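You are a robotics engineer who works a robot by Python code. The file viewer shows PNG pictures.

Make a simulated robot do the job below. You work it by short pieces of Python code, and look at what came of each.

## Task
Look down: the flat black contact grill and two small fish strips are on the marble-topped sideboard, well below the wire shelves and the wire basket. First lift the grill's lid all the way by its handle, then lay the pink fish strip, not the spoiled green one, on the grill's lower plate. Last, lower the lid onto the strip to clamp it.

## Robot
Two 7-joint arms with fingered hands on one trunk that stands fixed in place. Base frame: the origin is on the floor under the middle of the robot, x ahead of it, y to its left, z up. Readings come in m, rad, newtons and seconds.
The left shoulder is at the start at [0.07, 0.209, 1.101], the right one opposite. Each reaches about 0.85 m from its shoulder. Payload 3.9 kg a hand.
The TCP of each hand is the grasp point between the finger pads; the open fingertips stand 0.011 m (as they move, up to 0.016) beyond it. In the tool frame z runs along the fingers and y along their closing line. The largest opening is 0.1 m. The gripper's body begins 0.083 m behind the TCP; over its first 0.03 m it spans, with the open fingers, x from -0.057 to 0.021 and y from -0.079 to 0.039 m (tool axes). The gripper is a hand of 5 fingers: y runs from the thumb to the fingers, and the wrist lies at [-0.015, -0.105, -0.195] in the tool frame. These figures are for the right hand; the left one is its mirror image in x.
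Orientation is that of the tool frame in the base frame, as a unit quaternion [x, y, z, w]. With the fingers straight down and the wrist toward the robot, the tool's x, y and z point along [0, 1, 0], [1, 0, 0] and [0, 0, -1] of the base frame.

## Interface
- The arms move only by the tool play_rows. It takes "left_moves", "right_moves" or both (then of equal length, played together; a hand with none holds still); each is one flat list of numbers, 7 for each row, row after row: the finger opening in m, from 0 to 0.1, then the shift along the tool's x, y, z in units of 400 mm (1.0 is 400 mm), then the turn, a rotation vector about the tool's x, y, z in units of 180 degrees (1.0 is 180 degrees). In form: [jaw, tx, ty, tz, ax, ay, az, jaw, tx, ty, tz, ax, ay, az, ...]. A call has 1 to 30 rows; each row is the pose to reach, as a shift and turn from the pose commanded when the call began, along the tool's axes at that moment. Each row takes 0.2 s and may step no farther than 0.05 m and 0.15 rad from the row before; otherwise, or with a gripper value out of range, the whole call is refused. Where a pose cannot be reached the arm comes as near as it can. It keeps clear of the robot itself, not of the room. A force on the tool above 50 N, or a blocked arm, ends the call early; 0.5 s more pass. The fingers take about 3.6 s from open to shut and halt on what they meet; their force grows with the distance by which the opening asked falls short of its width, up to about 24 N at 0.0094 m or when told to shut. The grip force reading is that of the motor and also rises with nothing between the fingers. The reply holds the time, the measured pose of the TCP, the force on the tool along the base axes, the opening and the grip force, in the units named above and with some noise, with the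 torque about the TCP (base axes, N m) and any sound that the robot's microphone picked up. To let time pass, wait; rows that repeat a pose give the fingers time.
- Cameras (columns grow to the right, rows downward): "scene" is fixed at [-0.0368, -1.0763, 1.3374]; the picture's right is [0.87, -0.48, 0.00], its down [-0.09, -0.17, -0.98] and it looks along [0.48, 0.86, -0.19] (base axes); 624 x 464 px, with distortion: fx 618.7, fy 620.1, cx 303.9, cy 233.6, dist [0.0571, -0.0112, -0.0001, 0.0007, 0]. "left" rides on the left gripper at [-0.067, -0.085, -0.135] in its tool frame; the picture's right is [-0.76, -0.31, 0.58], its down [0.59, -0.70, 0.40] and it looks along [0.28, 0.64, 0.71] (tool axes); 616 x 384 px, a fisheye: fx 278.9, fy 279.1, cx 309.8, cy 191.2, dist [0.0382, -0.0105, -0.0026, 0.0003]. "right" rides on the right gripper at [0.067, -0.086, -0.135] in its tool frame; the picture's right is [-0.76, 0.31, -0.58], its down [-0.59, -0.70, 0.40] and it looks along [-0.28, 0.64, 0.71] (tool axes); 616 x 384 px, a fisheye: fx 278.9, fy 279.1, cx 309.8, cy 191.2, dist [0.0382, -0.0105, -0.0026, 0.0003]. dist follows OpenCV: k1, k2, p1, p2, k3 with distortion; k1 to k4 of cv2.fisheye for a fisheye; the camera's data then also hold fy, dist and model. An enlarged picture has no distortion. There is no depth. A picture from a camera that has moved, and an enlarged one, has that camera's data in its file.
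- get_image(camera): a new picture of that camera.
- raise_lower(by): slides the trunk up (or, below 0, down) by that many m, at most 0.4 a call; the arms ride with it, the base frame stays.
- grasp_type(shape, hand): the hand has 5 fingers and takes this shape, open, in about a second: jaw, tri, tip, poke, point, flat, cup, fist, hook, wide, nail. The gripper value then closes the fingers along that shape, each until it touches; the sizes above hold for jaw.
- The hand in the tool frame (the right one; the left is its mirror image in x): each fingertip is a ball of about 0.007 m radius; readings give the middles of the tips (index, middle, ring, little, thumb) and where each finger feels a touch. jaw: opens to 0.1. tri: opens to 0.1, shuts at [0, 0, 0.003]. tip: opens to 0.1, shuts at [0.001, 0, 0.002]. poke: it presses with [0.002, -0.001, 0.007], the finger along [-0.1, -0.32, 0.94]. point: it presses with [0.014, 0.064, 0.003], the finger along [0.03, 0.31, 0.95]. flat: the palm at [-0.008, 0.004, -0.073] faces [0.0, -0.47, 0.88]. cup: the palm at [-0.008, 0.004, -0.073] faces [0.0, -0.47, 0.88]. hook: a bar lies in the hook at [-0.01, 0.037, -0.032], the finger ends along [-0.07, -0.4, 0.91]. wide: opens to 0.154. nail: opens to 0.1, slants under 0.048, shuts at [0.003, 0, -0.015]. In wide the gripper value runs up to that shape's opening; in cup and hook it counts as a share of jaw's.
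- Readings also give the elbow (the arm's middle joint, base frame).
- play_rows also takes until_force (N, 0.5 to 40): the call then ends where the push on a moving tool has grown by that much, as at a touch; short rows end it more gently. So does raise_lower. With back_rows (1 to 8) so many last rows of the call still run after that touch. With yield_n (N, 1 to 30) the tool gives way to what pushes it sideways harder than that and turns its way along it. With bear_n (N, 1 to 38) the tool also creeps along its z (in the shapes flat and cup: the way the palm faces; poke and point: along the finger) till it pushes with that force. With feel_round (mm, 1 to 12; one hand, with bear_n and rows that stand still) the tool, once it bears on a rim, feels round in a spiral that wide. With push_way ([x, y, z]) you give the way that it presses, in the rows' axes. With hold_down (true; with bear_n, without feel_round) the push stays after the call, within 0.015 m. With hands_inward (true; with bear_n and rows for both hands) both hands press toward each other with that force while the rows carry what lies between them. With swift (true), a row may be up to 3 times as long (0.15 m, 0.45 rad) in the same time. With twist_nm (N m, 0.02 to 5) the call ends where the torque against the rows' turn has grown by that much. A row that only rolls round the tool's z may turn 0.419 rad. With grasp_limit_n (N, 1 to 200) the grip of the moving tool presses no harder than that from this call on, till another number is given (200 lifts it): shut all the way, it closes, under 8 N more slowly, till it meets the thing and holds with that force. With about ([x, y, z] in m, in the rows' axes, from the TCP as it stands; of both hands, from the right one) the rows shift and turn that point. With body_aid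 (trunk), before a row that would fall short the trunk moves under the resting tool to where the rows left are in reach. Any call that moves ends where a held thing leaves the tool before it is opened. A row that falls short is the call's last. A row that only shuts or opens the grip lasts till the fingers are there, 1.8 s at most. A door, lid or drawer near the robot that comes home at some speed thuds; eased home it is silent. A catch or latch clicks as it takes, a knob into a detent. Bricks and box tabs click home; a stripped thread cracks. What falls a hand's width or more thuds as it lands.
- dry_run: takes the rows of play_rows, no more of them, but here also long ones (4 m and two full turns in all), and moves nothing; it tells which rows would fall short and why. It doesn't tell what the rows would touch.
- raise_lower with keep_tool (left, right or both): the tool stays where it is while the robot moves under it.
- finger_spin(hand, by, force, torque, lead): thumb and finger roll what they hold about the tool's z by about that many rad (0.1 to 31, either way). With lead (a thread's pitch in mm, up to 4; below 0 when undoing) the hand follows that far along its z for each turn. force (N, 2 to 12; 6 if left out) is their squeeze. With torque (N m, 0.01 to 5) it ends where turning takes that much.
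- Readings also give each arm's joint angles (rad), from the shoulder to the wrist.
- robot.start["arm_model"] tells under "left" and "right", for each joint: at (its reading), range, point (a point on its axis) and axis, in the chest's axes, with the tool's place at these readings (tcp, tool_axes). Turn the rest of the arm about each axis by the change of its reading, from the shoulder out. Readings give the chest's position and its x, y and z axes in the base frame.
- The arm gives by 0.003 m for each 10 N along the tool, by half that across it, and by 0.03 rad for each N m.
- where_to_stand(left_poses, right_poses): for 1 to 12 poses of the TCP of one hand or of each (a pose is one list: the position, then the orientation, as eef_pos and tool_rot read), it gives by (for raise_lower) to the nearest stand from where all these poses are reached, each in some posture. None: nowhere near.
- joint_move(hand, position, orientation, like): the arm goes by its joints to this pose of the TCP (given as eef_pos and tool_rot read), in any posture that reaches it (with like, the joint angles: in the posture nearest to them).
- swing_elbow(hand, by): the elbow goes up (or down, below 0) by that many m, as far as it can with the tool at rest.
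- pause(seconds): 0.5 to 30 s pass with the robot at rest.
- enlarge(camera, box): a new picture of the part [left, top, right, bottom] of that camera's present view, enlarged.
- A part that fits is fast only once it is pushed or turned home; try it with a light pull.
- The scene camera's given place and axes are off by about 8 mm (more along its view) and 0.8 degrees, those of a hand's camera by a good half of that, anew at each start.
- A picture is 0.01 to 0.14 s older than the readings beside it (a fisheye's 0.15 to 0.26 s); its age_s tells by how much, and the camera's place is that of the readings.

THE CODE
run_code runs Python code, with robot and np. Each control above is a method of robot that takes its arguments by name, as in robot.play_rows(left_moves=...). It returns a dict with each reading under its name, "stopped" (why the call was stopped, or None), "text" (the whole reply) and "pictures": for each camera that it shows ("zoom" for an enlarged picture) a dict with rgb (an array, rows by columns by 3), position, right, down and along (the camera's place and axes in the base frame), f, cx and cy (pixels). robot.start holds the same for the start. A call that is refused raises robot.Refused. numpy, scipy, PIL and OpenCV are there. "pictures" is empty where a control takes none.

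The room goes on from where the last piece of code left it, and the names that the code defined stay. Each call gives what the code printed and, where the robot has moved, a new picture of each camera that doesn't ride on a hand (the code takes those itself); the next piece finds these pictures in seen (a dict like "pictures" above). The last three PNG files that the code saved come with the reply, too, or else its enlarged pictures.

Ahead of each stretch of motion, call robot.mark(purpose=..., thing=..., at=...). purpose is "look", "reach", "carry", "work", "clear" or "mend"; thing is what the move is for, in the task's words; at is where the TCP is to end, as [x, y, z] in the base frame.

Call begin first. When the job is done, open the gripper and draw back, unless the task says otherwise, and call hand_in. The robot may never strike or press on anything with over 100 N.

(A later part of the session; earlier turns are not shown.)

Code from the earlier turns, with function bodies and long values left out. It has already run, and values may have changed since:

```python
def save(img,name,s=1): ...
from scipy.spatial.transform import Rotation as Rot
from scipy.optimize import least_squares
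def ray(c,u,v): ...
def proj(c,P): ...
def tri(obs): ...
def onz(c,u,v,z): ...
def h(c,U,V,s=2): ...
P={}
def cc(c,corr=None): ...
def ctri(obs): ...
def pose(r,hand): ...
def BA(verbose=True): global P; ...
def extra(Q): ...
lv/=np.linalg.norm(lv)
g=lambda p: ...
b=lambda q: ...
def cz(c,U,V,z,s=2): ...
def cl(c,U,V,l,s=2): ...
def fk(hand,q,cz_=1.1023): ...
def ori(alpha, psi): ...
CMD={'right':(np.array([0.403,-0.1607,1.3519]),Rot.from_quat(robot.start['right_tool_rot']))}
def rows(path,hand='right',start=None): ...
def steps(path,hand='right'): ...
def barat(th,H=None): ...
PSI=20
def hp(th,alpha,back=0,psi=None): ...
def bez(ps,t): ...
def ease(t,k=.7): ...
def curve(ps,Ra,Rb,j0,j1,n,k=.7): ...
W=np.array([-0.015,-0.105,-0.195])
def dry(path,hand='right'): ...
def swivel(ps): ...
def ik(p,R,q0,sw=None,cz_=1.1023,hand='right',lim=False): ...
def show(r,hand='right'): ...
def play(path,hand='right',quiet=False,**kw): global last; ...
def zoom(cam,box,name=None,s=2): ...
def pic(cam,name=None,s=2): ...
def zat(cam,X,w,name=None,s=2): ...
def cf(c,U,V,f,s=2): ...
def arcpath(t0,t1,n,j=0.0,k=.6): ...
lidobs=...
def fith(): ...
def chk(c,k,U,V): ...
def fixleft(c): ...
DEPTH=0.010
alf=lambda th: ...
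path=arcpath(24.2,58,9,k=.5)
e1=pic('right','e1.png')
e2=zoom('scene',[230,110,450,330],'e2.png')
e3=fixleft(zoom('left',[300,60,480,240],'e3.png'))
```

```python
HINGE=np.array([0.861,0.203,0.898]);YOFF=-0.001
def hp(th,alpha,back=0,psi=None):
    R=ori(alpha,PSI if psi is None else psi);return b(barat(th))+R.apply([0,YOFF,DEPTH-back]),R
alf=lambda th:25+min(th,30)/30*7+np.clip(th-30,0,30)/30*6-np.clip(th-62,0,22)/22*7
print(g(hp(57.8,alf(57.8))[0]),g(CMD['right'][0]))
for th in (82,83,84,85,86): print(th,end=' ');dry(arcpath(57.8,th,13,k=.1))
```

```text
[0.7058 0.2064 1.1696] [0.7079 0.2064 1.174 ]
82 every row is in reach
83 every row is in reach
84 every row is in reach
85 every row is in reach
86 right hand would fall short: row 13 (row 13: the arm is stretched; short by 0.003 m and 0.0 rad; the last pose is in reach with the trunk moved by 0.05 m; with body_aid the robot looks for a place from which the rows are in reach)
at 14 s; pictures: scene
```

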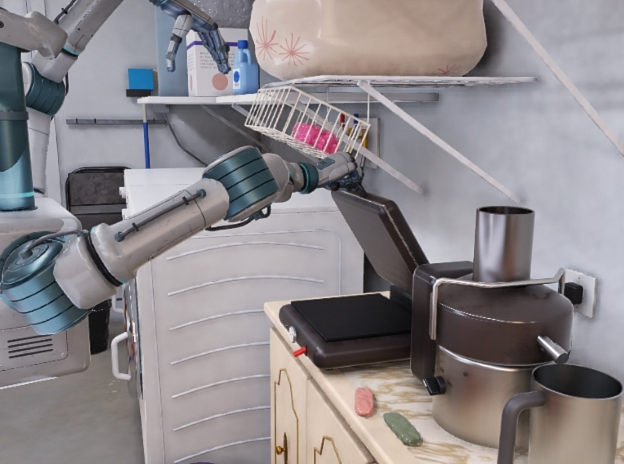

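```python
robot.mark(purpose='work',thing="grill's lid",at=[float(v) for v in hp(84,alf(84))[0]])
r=play(arcpath(57.8,84,13,k=.1),until_force=8)
f1=pic('right','f1.png');f2=zoom('scene',[270,110,490,330],'f2.png');f3=fixleft(zoom('left',[300,40,480,220],'f3.png'))
```

```text
err [ 0.0012 -0.0004 -0.0015] 0.0077 tcp g [0.8471 0.206  1.2119] F g [-1.5088 -2.3924 -9.5   ]
stopped None
clock: 20.6
right_eef_pos: [0.8717, 0.0138, 1.2119]
right_tool_rot: [0.619, 0.601, 0.42, 0.282]
right_ft_force: [-2.0, -2.0, -9.5]
right_ft_torque: [-0.02, -0.1, 0.02]
right_gripper_width: 0.0
right_gripper_force: 24.3
right_shape: tri
right_fingertips: [[0.0072, 0.0054, 0.0016], [-0.0075, -0.002, 0.0012], [-0.0227, -0.0183, -0.0554], [-0.032, -0.0172, -0.0628], [0.001, -0.0024, 0.0009]]
right_touch: [[0.0074, 0.0044, -0.0125], [-0.0068, 0.0043, -0.0139], -, -, -]
right_joint angles: [1.892, -0.093, 1.066, 0.468, -2.564, -0.515, 2.007]
right_elbow: [0.3457, -0.155, 1.1759]
right joints allow a turn about the tool's z of: [0.175, -0.524]
trunk travel left (down, up): [-0.742, 0.098]
chest position: [0.0016, 0.0001, 1.1007]
at 21 s; pictures: scene, f1.png, f2.png, f3.png
```

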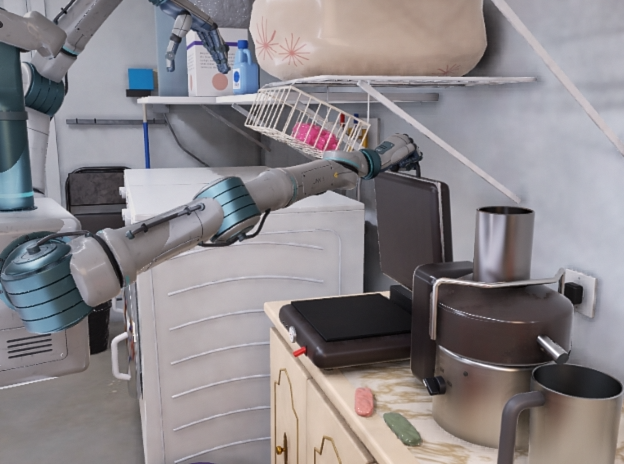

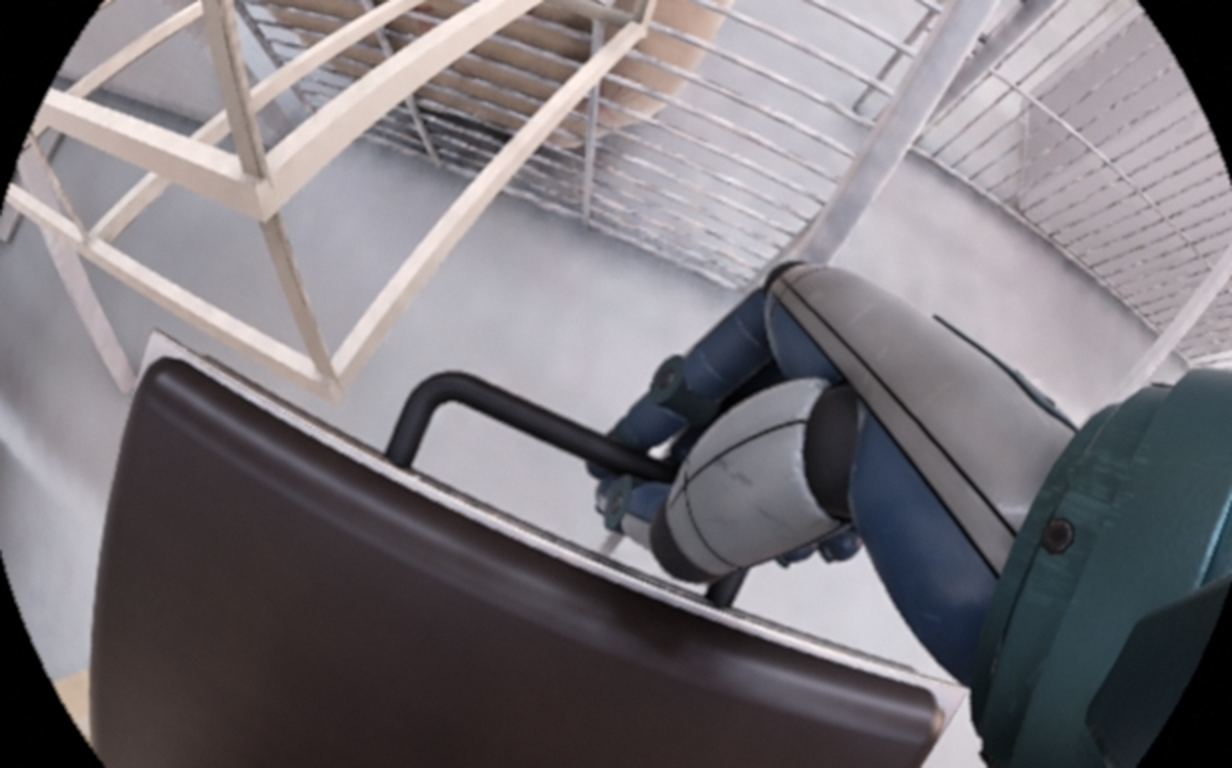

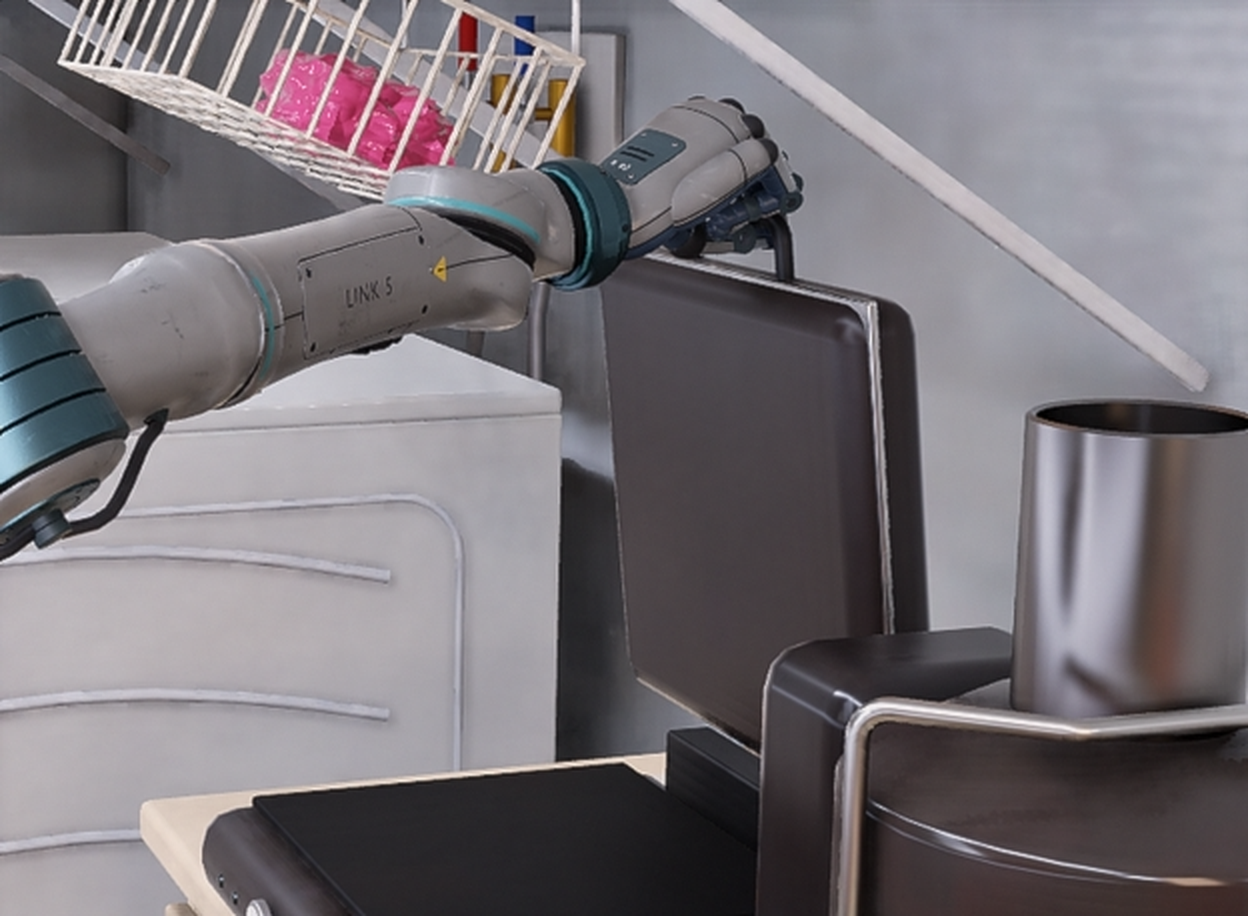

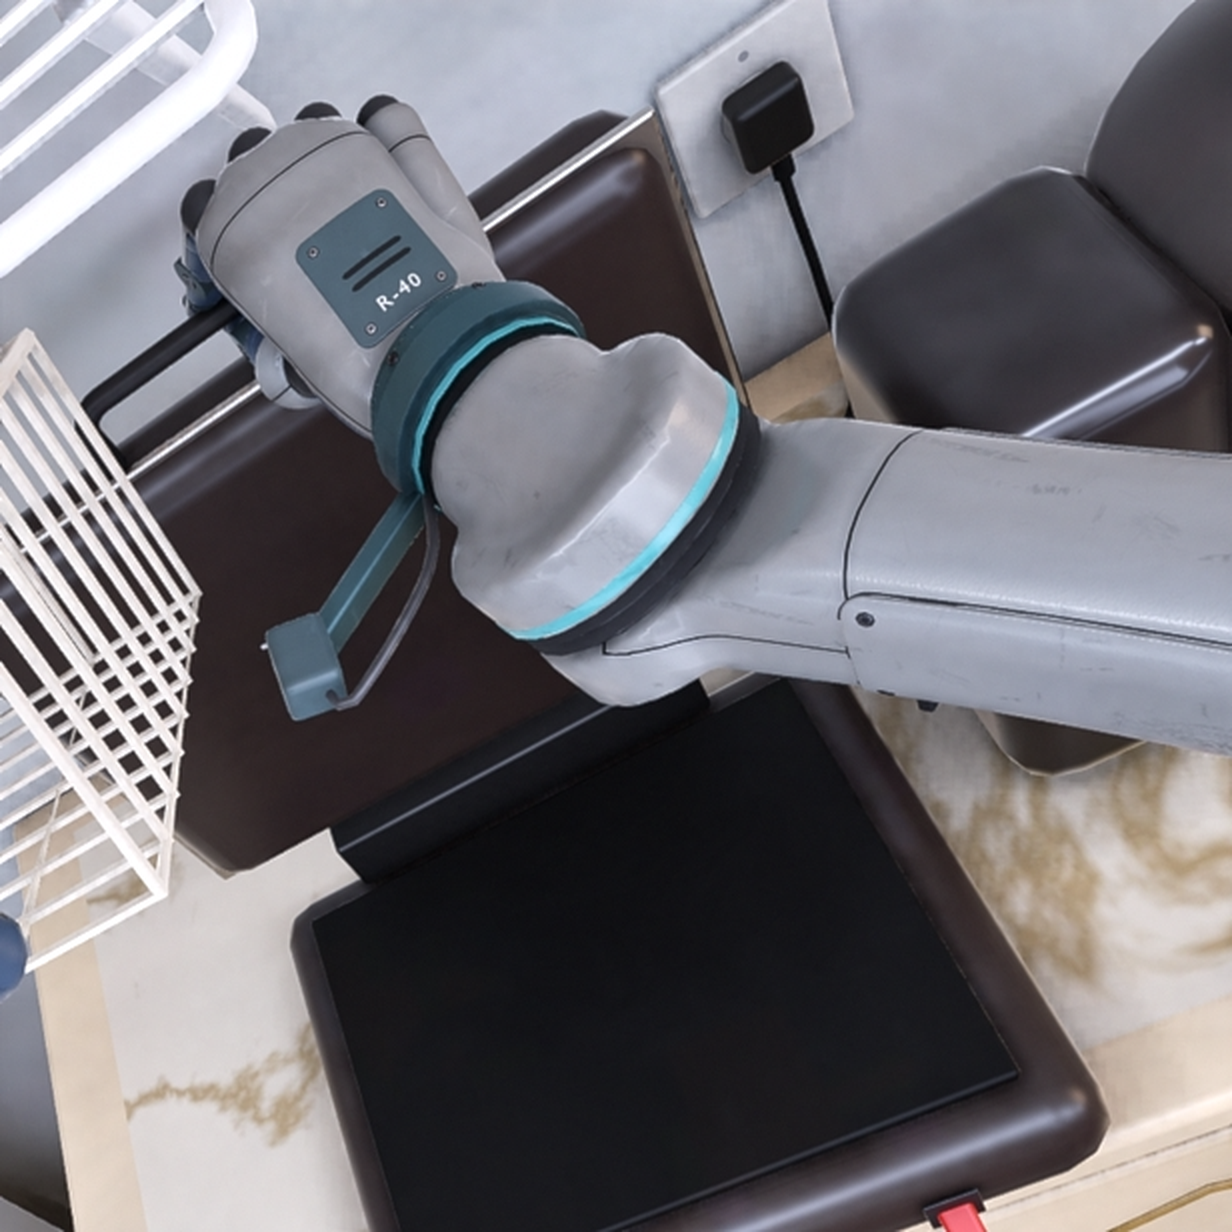

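```python
lidobs[84]={'rimFR':[h(f2,875,301),h(f3,656,108),h(f1,968,691)],'rimFL':[h(f1,154,331)],'hrootR':[h(f2,785,277)]}
hx=fith()
chk(f2,'lamp1',222,883)
print('brace',[g(cl(f2,U,V,0.179)) for U,V in [(1195,378),(1000,232),(850,120),(700,8)]])
print('lower edge',[g(cl(f2,U,V,0.179)) for U,V in [(1000,247),(850,134)]])
# brace plane from the right camera, crossed with the scene rays
o1,da=ray(cc(f1),*h(f1,815,250)[1:]);o1,db=ray(cc(f1),*h(f1,960,20)[1:]);n=np.cross(da,db)
for U,V in [(1000,232),(850,120),(700,8)]:
    o,d=ray(cc(f2),*h(f2,U,V)[1:]);print(g(o+d*((o1-o)@n)/(d@n)))
print('knuckles',[g(ctri([h(f2,*a),h(f3,*c)])[0]) for a,c in [((731,108),(250,148)),((752,127),(318,122)),((766,152),(380,115))]])
g1=zat('scene',b([.86,.2,1.23]),55,'g1.png');g2=zoom('right',[250,180,400,320],'g2.png')
```

```text
[ 0.8599  0.8997 24.3733 58.1179 83.7824] [-1.5  2.5 -1.4 -3.1  3.5  2.2 -2.3 -1.6 -1.7  3.  -1.7  0.8 -2.2 -3.  -1.3  1.5 -1.9 -2.6 -0.2  0.8  0.5  4.6 -0.6 -0.5 -2.  -0.9 -2.9 -0.3  1.   0.3 -0.4
  1.5  0.5  0.1  0.5  0.1 -2.   0.7 -3.5 -0.3 -0.5 -1.   0.1 -0.1 -0.9 -0.1]
lamp1 [-0.8297 -1.1318]
brace [array([1.1057, 0.179 , 1.1217]), array([0.9753, 0.179 , 1.2078]), array([0.8814, 0.179 , 1.2696]), array([0.7926, 0.179 , 1.3281])]
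lower edge [array([0.9758, 0.179 , 1.1996]), array([0.8817, 0.179 , 1.2623])]
[0.977  0.1818 1.2075]
[0.8828 0.1815 1.2695]
[0.7937 0.1812 1.3281]
knuckles [array([0.8072, 0.1699, 1.277 ]), array([0.8092, 0.1491, 1.2686]), array([0.8093, 0.1324, 1.2572])]
at 21 s; pictures: g1.png, g2.png
```

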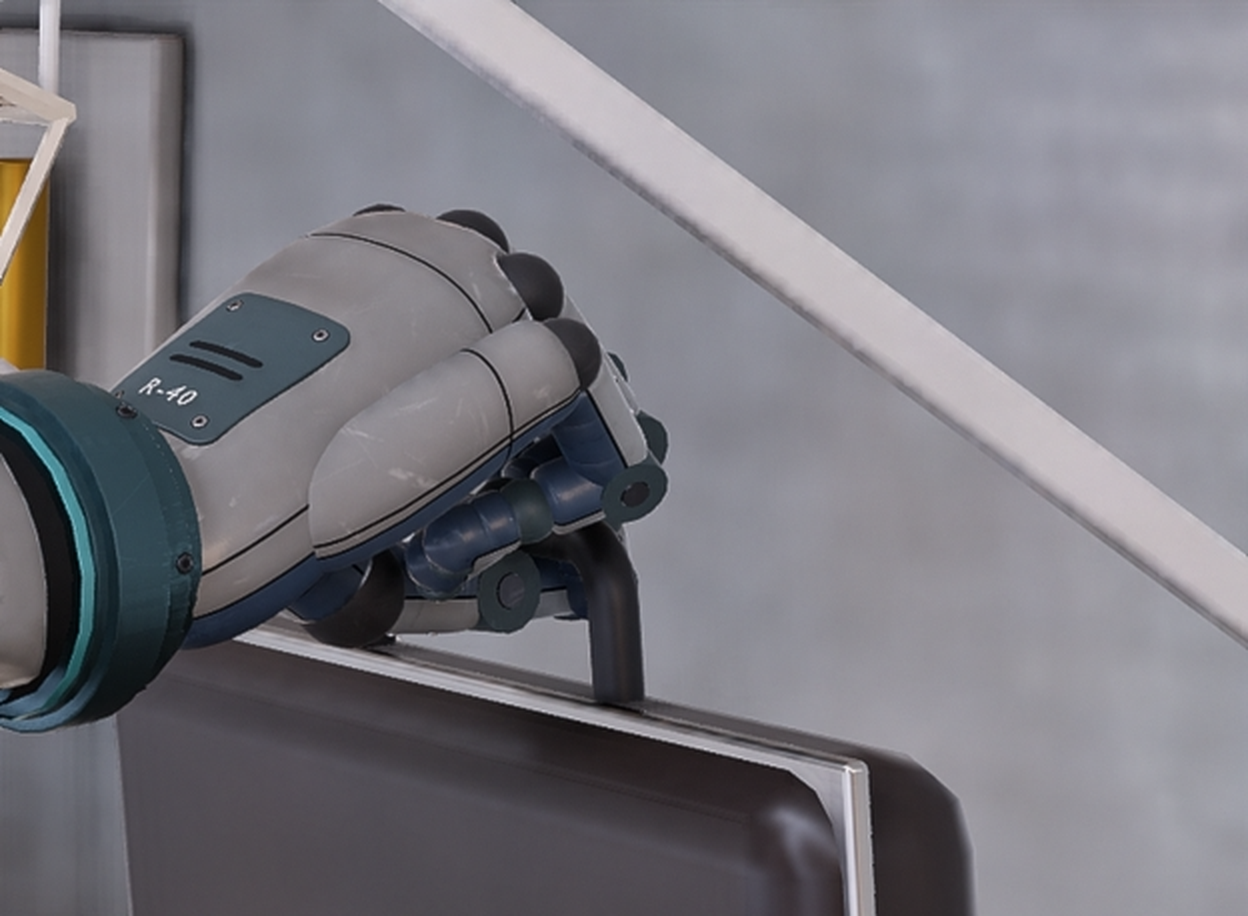

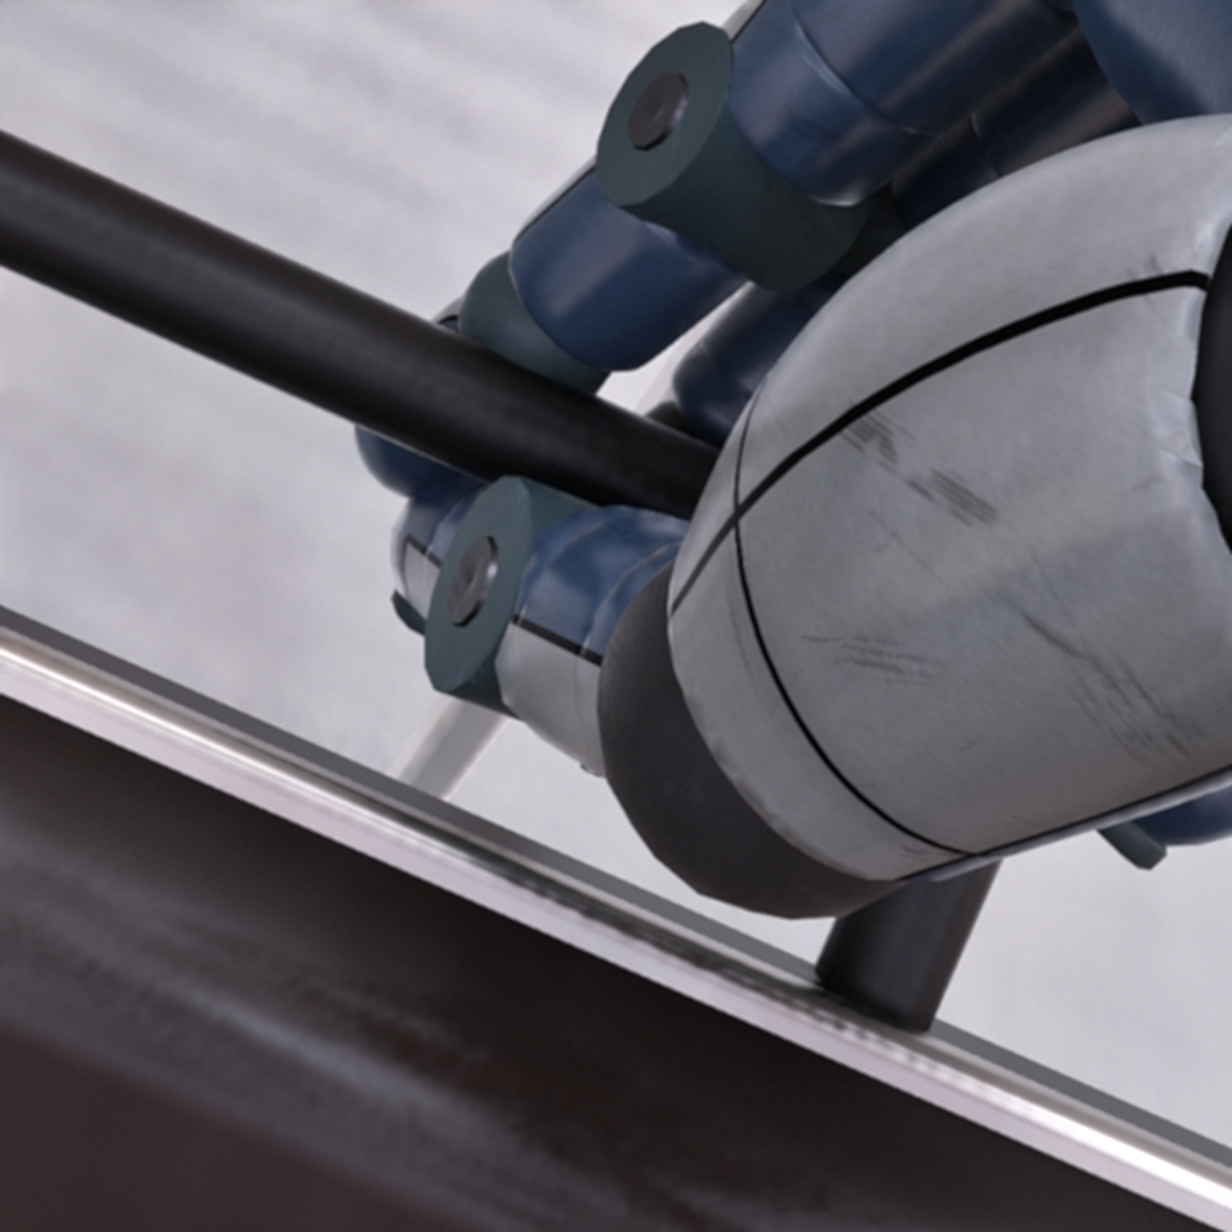

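```python
robot.mark(purpose='work',thing="grill's lid",at=[float(v) for v in hp(86.5,30)[0]])
r=robot.raise_lower(by=0.09,keep_tool='right');last=r;show(r)
print(g(r['right_eef_pos']),g(CMD['right'][0]),g(r['right_ft_force']))
CMD['right']=pose(r,'right')
HINGE=np.array([0.861,0.203,0.896])
for th in (86,86.5,87,87.5,88): print(th,end=' ');dry([(*hp(85,30.5),0),(*hp(th,30),0)])
```

```text
stopped None
clock: 22.5
right_eef_pos: [0.8722, 0.0139, 1.2102]
right_tool_rot: [0.618, 0.602, 0.42, 0.283]
right_ft_force: [-0.7, -2.7, -8.3]
right_ft_torque: [0.03, -0.08, 0.06]
right_gripper_width: 0.0
right_gripper_force: 24.0
right_shape: tri
right_fingertips: [[0.006, 0.0072, 0.002], [-0.0089, -0.0012, 0.003], [-0.0227, -0.0183, -0.0554], [-0.032, -0.0172, -0.0628], [0.001, -0.0024, 0.0009]]
right_touch: [[0.0072, 0.006, -0.0126], [-0.0069, 0.0034, -0.0139], -, -, [0.0003, -0.0018, -0.003]]
right_joint angles: [1.787, -0.012, 1.063, 0.649, -2.866, -0.663, 2.354]
right_elbow: [0.3525, -0.1784, 1.2369]
trunk travel left (down, up): [-0.832, 0.008]
chest position: [0.0013, 0.0001, 1.1915]
[0.8476 0.2062 1.2102] [0.846  0.2064 1.2134] [-0.0863 -2.7879 -8.3   ]
86 every row is in reach
86.5 every row is in reach
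87 every row is in reach
87.5 every row is in reach
88 right hand would fall short: row 2 (row 2: joint 5 at its end (1 is at the shoulder); short by 0.004 m and 0.0 rad; no clear posture reaches the last pose from here; with body_aid the robot looks for a place from which the rows are in reach)
at 23 s; pictures: scene
```

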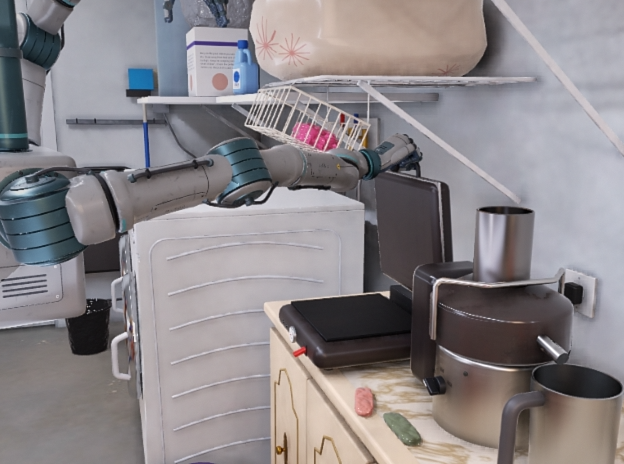

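```python
HINGE=np.array([0.861,0.2025,0.894])
path=[(*hp(85.3,31.3),0),(*hp(86.3,31.7),0),(*hp(87.2,32),0)]
print([g(p[0]) for p in path]);dry(path)
r=play(path,until_force=7)
g1=zat('scene',b([.86,.2,1.23]),55,'g1.png');g2=zoom('right',[250,180,400,320],'g2.png')
```

```text
[array([0.8572, 0.2064, 1.2101]), array([0.8628, 0.2064, 1.2102]), array([0.8678, 0.2064, 1.2102])]
every row is in reach
err [-0.0034  0.001   0.002 ] 0.0088 tcp g [0.8644 0.2075 1.2122] F g [-0.4489 -1.6397 -8.    ]
stopped None
clock: 23.9
right_eef_pos: [0.8889, 0.0114, 1.2122]
right_tool_rot: [0.618, 0.607, 0.416, 0.278]
right_ft_force: [-0.8, -1.5, -8.0]
right_ft_torque: [0.02, -0.09, 0.04]
right_gripper_width: 0.0
right_gripper_force: 23.5
right_shape: tri
right_fingertips: [[0.0029, 0.0068, 0.0017], [-0.0082, -0.0033, 0.0021], [-0.0227, -0.0183, -0.0554], [-0.032, -0.0172, -0.0628], [0.001, -0.0024, 0.0009]]
right_touch: [-, [-0.0055, 0.0061, -0.0136], -, -, -]
right_joint angles: [1.66, -0.253, 0.885, 0.112, -2.698, -0.339, 2.173]
right_elbow: [0.3428, -0.1139, 1.1965]
right joints allow a turn about the tool's z of: [0.0, -0.175]
trunk travel left (down, up): [-0.832, 0.008]
chest position: [0.0014, 0.0, 1.1885]
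at 24 s; pictures: scene, g1.png, g2.png
```

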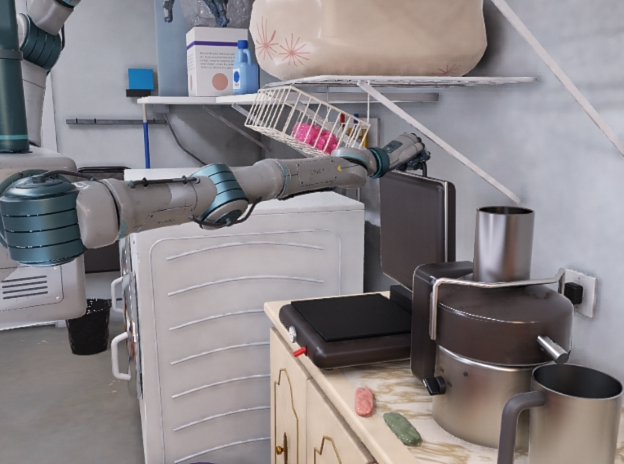

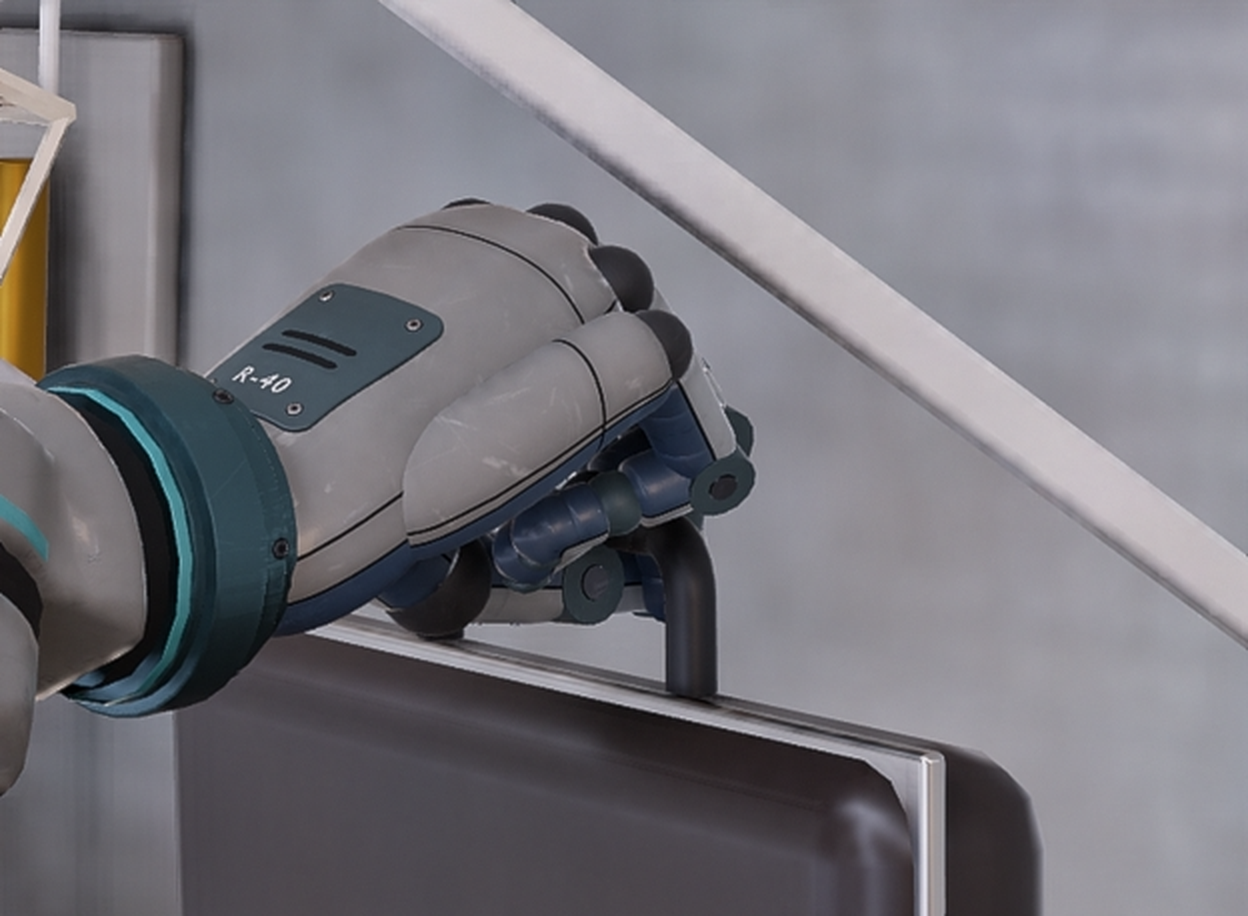

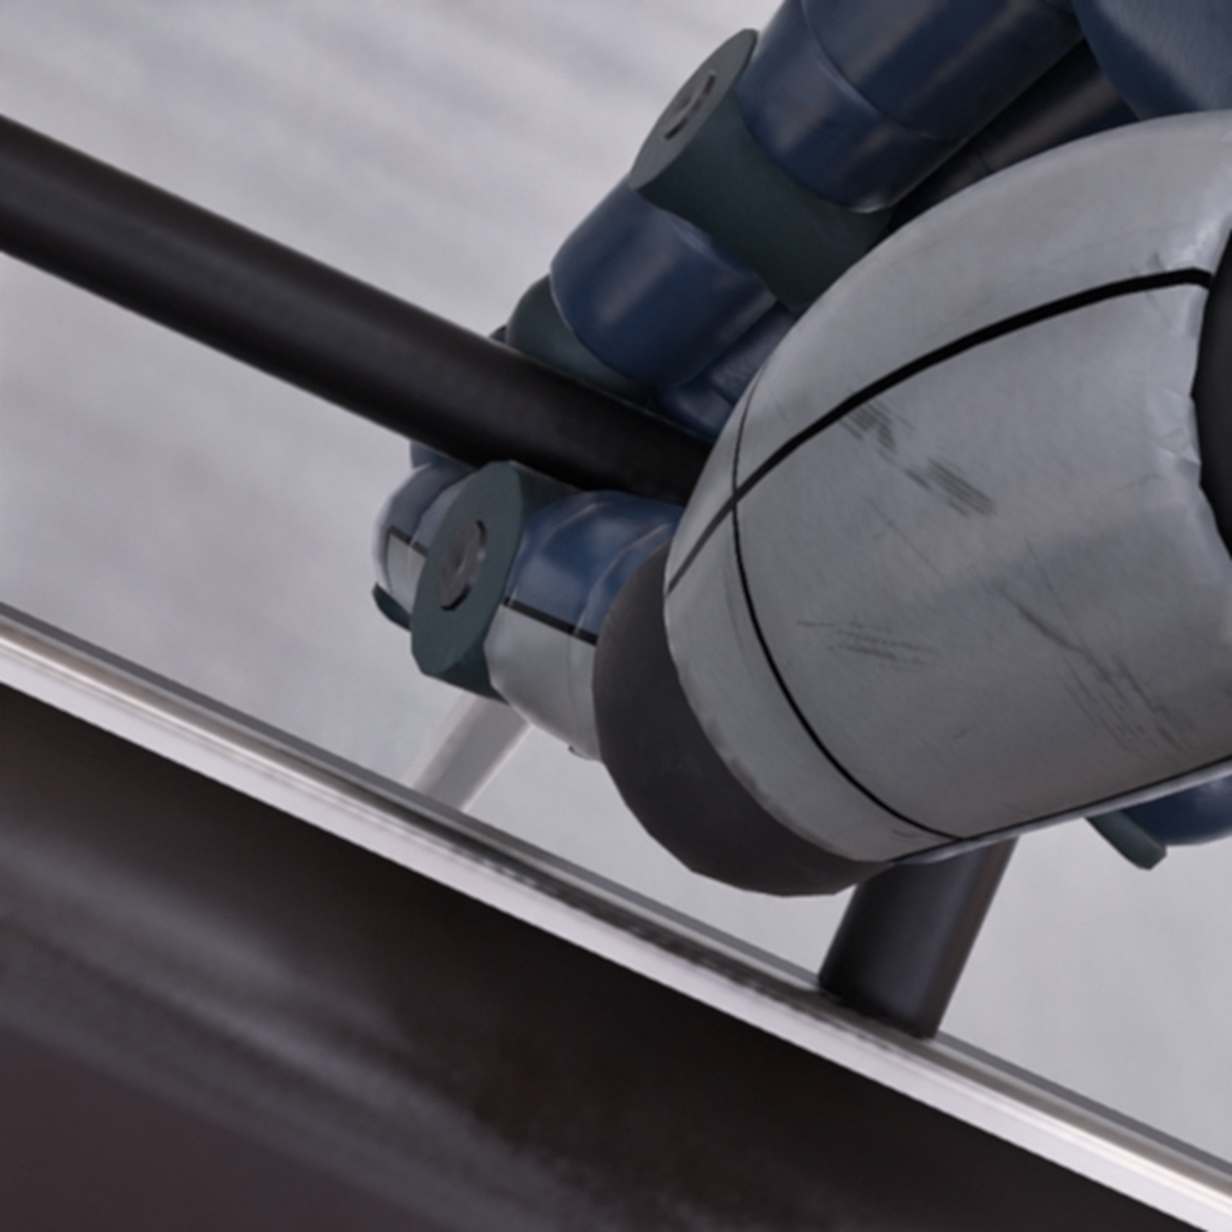

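```python
from scipy.interpolate import PchipInterpolator
def lidang(obs):
    def res(x):
        r=[]
        for n,ob in obs.items():
            q=g(P[n]);H=np.array([hx[0],q[1],hx[1]]);X=b(H+Rot.from_euler('y',x[0],degrees=True).apply(q-H))
            for c,u,v in ob: r+=list((proj(cc(c),X)[0]-[u,v])/c['f']*np.linalg.norm(X-c['position'])*1000)
        return np.array(r)
    s=least_squares(res,[80.]);return s.x[0],res(s.x).round(1)
print(lidang({'rimFR':[h(g1,934,756)],'hrootR':[h(g1,692,692)]}))
def ori2(alpha,yaw):  # pitch, then yaw about the vertical
    return Rot.from_euler('z',yaw,degrees=True)*ori(alpha,0)
pc,Rc=pose(last,'right');CMD['right']=(pc,Rc)
zc=Rc.apply([0,0,1])
path=[(pc-zc*.001,Rc,.022),(pc-zc*.003,Rc,.022),(pc-zc*.005,Rc,.022),(pc-zc*.008,Rc,.022),(pc-zc*.012,Rc,.022),(pc-zc*.022,Rc,.022),(pc-zc*.034,Rc,.022)]
Rf=ori2(50,20);pf=b([0.762,0.150,1.139])
path+=curve([pc-zc*.034,pc-zc*.075,b([.775,.16,1.2]),pf],Rc,Rf,.022,.022,8,k=.3)
for p,R,j in path: print(g(p),g(p+R.apply(W)),g(p+R.apply([-.009,.018,.004])),g(p+R.apply([.075,-.086,-.14])))
print(steps(path));dry(path)
```

```text
(np.float64(87.07101963358275), array([ 0.1, -0.6, -0.2, -1. ]))
[0.8636 0.2071 1.2127] [0.6575 0.1249 1.2184] [0.879  0.2002 1.2244] [0.6846 0.2285 1.223 ]
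[0.862  0.2064 1.2137] [0.6559 0.1242 1.2194] [0.8774 0.1995 1.2254] [0.683  0.2278 1.224 ]
[0.8605 0.2057 1.2147] [0.6544 0.1235 1.2204] [0.8758 0.1988 1.2264] [0.6814 0.2271 1.225 ]
[0.8581 0.2047 1.2162] [0.652  0.1224 1.2219] [0.8735 0.1978 1.2279] [0.679  0.2261 1.2265]
[0.8549 0.2033 1.2182] [0.6488 0.1211 1.2239] [0.8703 0.1964 1.2299] [0.6758 0.2247 1.2285]
[0.8469 0.1999 1.2232] [0.6409 0.1176 1.2289] [0.8623 0.193  1.2349] [0.6679 0.2212 1.2335]
[0.8374 0.1957 1.2292] [0.6313 0.1135 1.2349] [0.8528 0.1888 1.2409] [0.6584 0.2171 1.2395]
[0.8277 0.1913 1.2333] [0.6225 0.1078 1.2468] [0.8434 0.1848 1.2447] [0.6488 0.2116 1.2477]
[0.8163 0.1854 1.2331] [0.6124 0.1007 1.256 ] [0.8325 0.1794 1.2443] [0.6378 0.2048 1.2526]
[0.8042 0.1786 1.227 ] [0.6021 0.093  1.2603] [0.8208 0.1732 1.2377] [0.6263 0.197  1.2522]
[0.7924 0.1713 1.2147] [0.5927 0.0851 1.259 ] [0.8094 0.1665 1.225 ] [0.6154 0.1891 1.2459]
[0.7818 0.1643 1.1974] [0.5848 0.078  1.2526] [0.7992 0.1601 1.2072] [0.6059 0.1816 1.2346]
[0.773  0.1582 1.1773] [0.5791 0.0722 1.2427] [0.7909 0.1545 1.1867] [0.5984 0.1752 1.2201]
[0.7664 0.1533 1.157 ] [0.5755 0.0681 1.2315] [0.7846 0.1501 1.1659] [0.5931 0.1704 1.2048]
[0.762 0.15  1.139] [0.5738 0.0655 1.2209] [0.7805 0.1471 1.1475] [0.5899 0.1672 1.191 ]
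[0.0228 0.0555]
every row is in reach
at 24 s; pictures: scene
```

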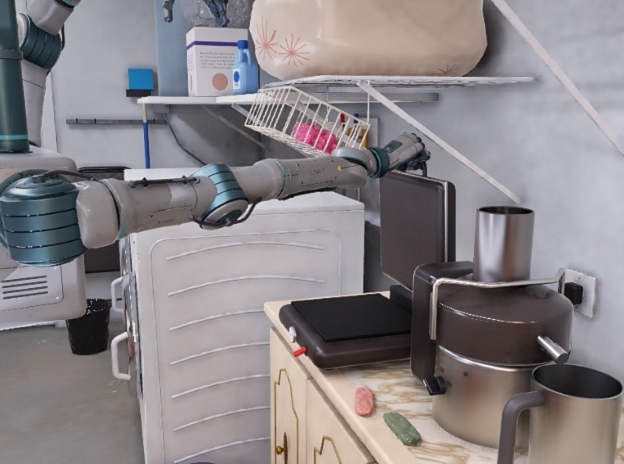

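```python
robot.mark(purpose='reach',thing="near side of the grill lid's handle, to push it fully open",at=[float(v) for v in pf])
r=play(path[:7])
rest=path[7:]
g1=zat('scene',b([.86,.2,1.23]),55,'g1.png');g2=pic('right','g2.png')
```

```text
err [ 0.0009 -0.0012  0.0014] 0.0082 tcp g [0.8383 0.1945 1.2306] F g [-0.1417  0.173   0.2   ]
stopped None
clock: 25.8
right_eef_pos: [0.8606, 0.0045, 1.2306]
right_tool_rot: [0.618, 0.604, 0.418, 0.28]
right_ft_force: [-0.1, 0.2, 0.2]
right_ft_torque: [0.03, -0.01, -0.01]
right_gripper_width: 0.0204
right_gripper_force: 0.1
right_shape: tri
right_fingertips: [[0.0077, 0.0179, 0.0043], [-0.0087, 0.0176, 0.0039], [-0.0231, -0.0168, -0.0418], [-0.0335, -0.015, -0.0495], [-0.0003, -0.0185, 0.0024]]
right_joint angles: [1.951, -0.005, 0.799, 0.784, -2.69, -0.674, 2.494]
right_elbow: [0.3435, -0.1881, 1.2772]
right joints allow a turn about the tool's z of: [0.698, -0.175]
trunk travel left (down, up): [-0.832, 0.008]
chest position: [-0.0001, -0.0006, 1.1917]
at 26 s; pictures: scene, g1.png, g2.png
```

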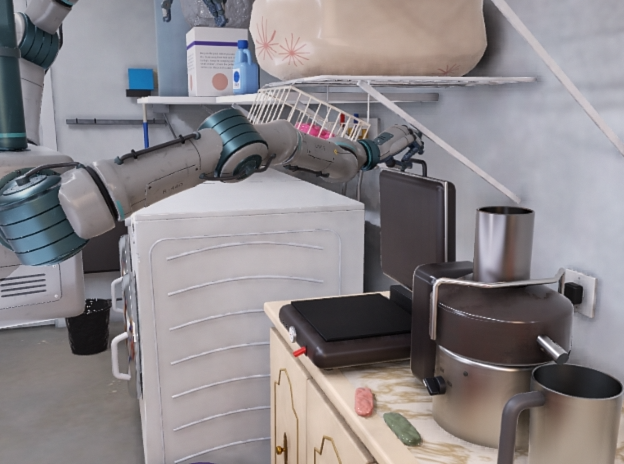

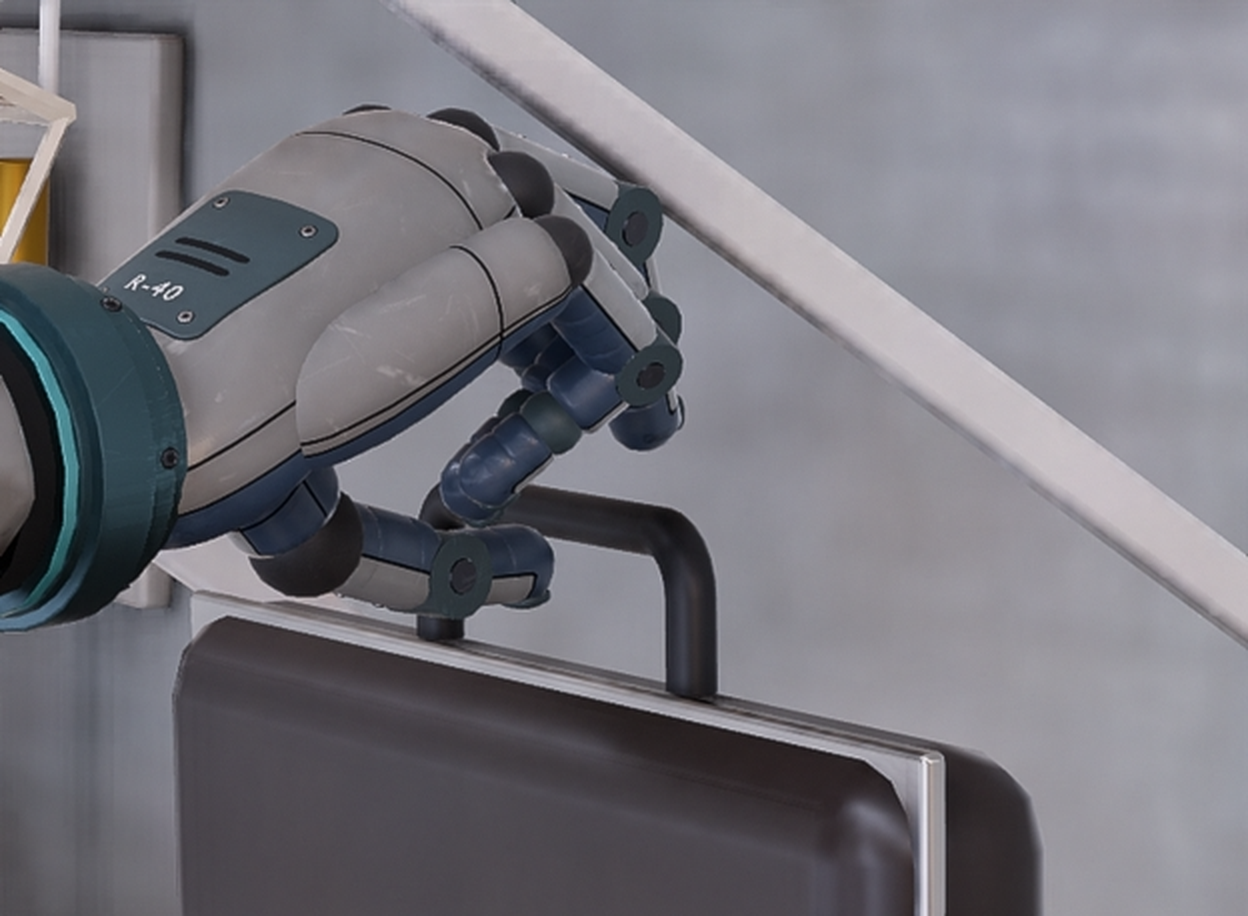

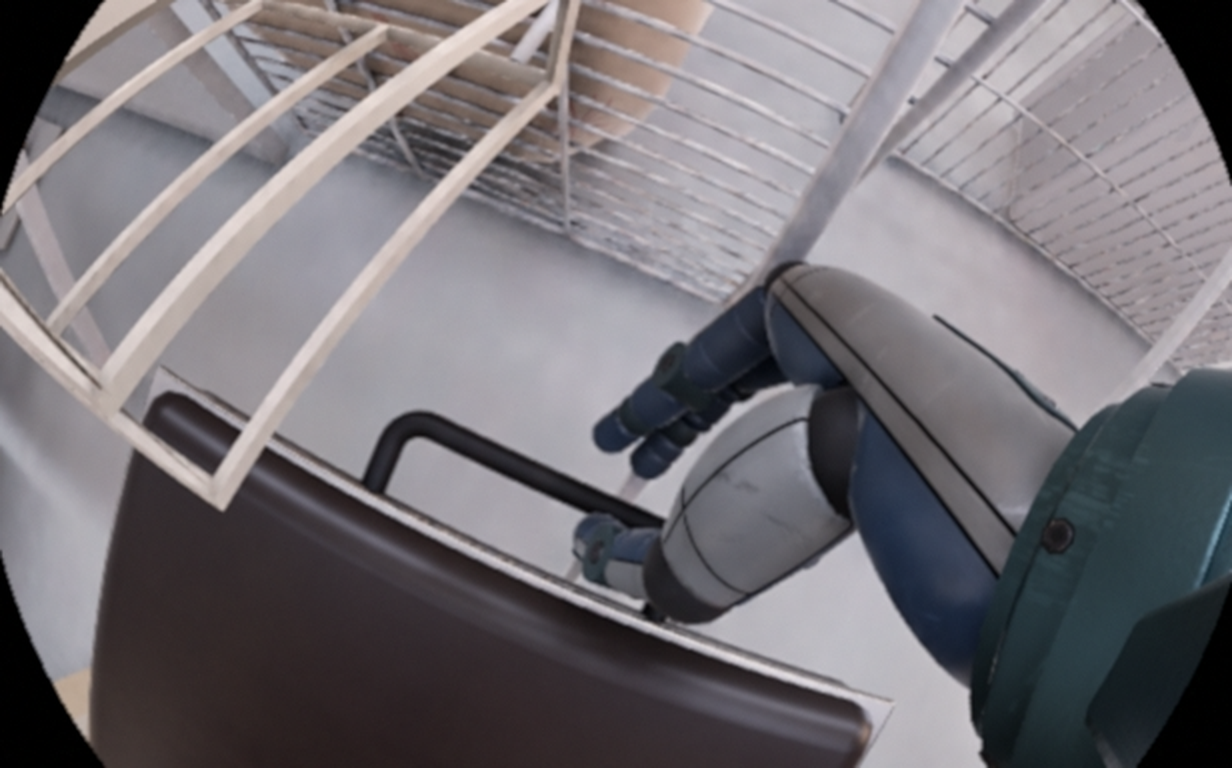

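```python
pc,Rc=CMD['right']
path=curve([pc,b([.80,.18,1.232]),b([.772,.16,1.2]),pf],Rc,Rf,.022,.022,7,k=.5)
def brace_d(X): return (1.2623-0.666*(X[0]-.8817)-X[2])/1.2015
for p,R,j in path: print(g(p),round(brace_d(g(p+R.apply([-.012,.05,-.022]))),4))
print(round(brace_d(g(pc+Rc.apply([-.012,.05,-.022]))),4),steps(path));dry(path)
r=play(path,quiet=True)
r=robot.grasp_type(shape='flat',hand='right');last=r;show(r)
pm,Rm=pose(r,'right');print(g(pm+Rm.apply(r['right_fingertips'])))
g1=zat('scene',b([.84,.2,1.21]),70,'g1.png');g2=pic('right','g2.png');g3=zat('left',b([.8,.15,1.2]),70,'g3.png')
```

```text
[0.8266 0.1909 1.229 ] 0.0077
[0.812  0.1838 1.2252] 0.0177
[0.7966 0.1752 1.2154] 0.0331
[0.7829 0.1664 1.1991] 0.0533
[0.7723 0.1588 1.1781] 0.0758
[0.7655 0.1533 1.1563] 0.0973
[0.762 0.15  1.139] 0.1133
0.0025 [0.0247 0.0692]
every row is in reach
err [0.0007 0.0003 0.0006] 0.0087 tcp g [0.7627 0.1503 1.1396] F g [-0.0442  0.1951  0.3   ]
stopped None
clock: 28.4
right_eef_pos: [0.7774, -0.0229, 1.1392]
right_tool_rot: [0.623, 0.703, 0.26, 0.226]
right_ft_force: [0.0, 0.5, -0.1]
right_ft_torque: [-0.01, 0.0, 0.02]
right_gripper_width: 0.093
right_gripper_force: 0.1
right_shape: flat
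right_fingertips: [[0.012, 0.0887, -0.023], [-0.0097, 0.0995, -0.019], [-0.0328, 0.089, -0.021], [-0.0535, 0.0636, -0.0287], [0.0447, 0.0533, -0.044]]
right_joint angles: [2.197, 0.187, 0.684, 1.351, -2.409, -0.649, 2.215]
right_elbow: [0.3149, -0.2448, 1.3394]
trunk travel left (down, up): [-0.832, 0.008]
chest position: [-0.0, -0.0005, 1.1918]
[[0.809  0.1781 1.2142]
 [0.8266 0.1613 1.218 ]
 [0.8256 0.1365 1.2126]
 [0.8097 0.1088 1.2019]
 [0.7598 0.1952 1.2075]]
at 28 s; pictures: scene, g1.png, g2.png, g3.png
```

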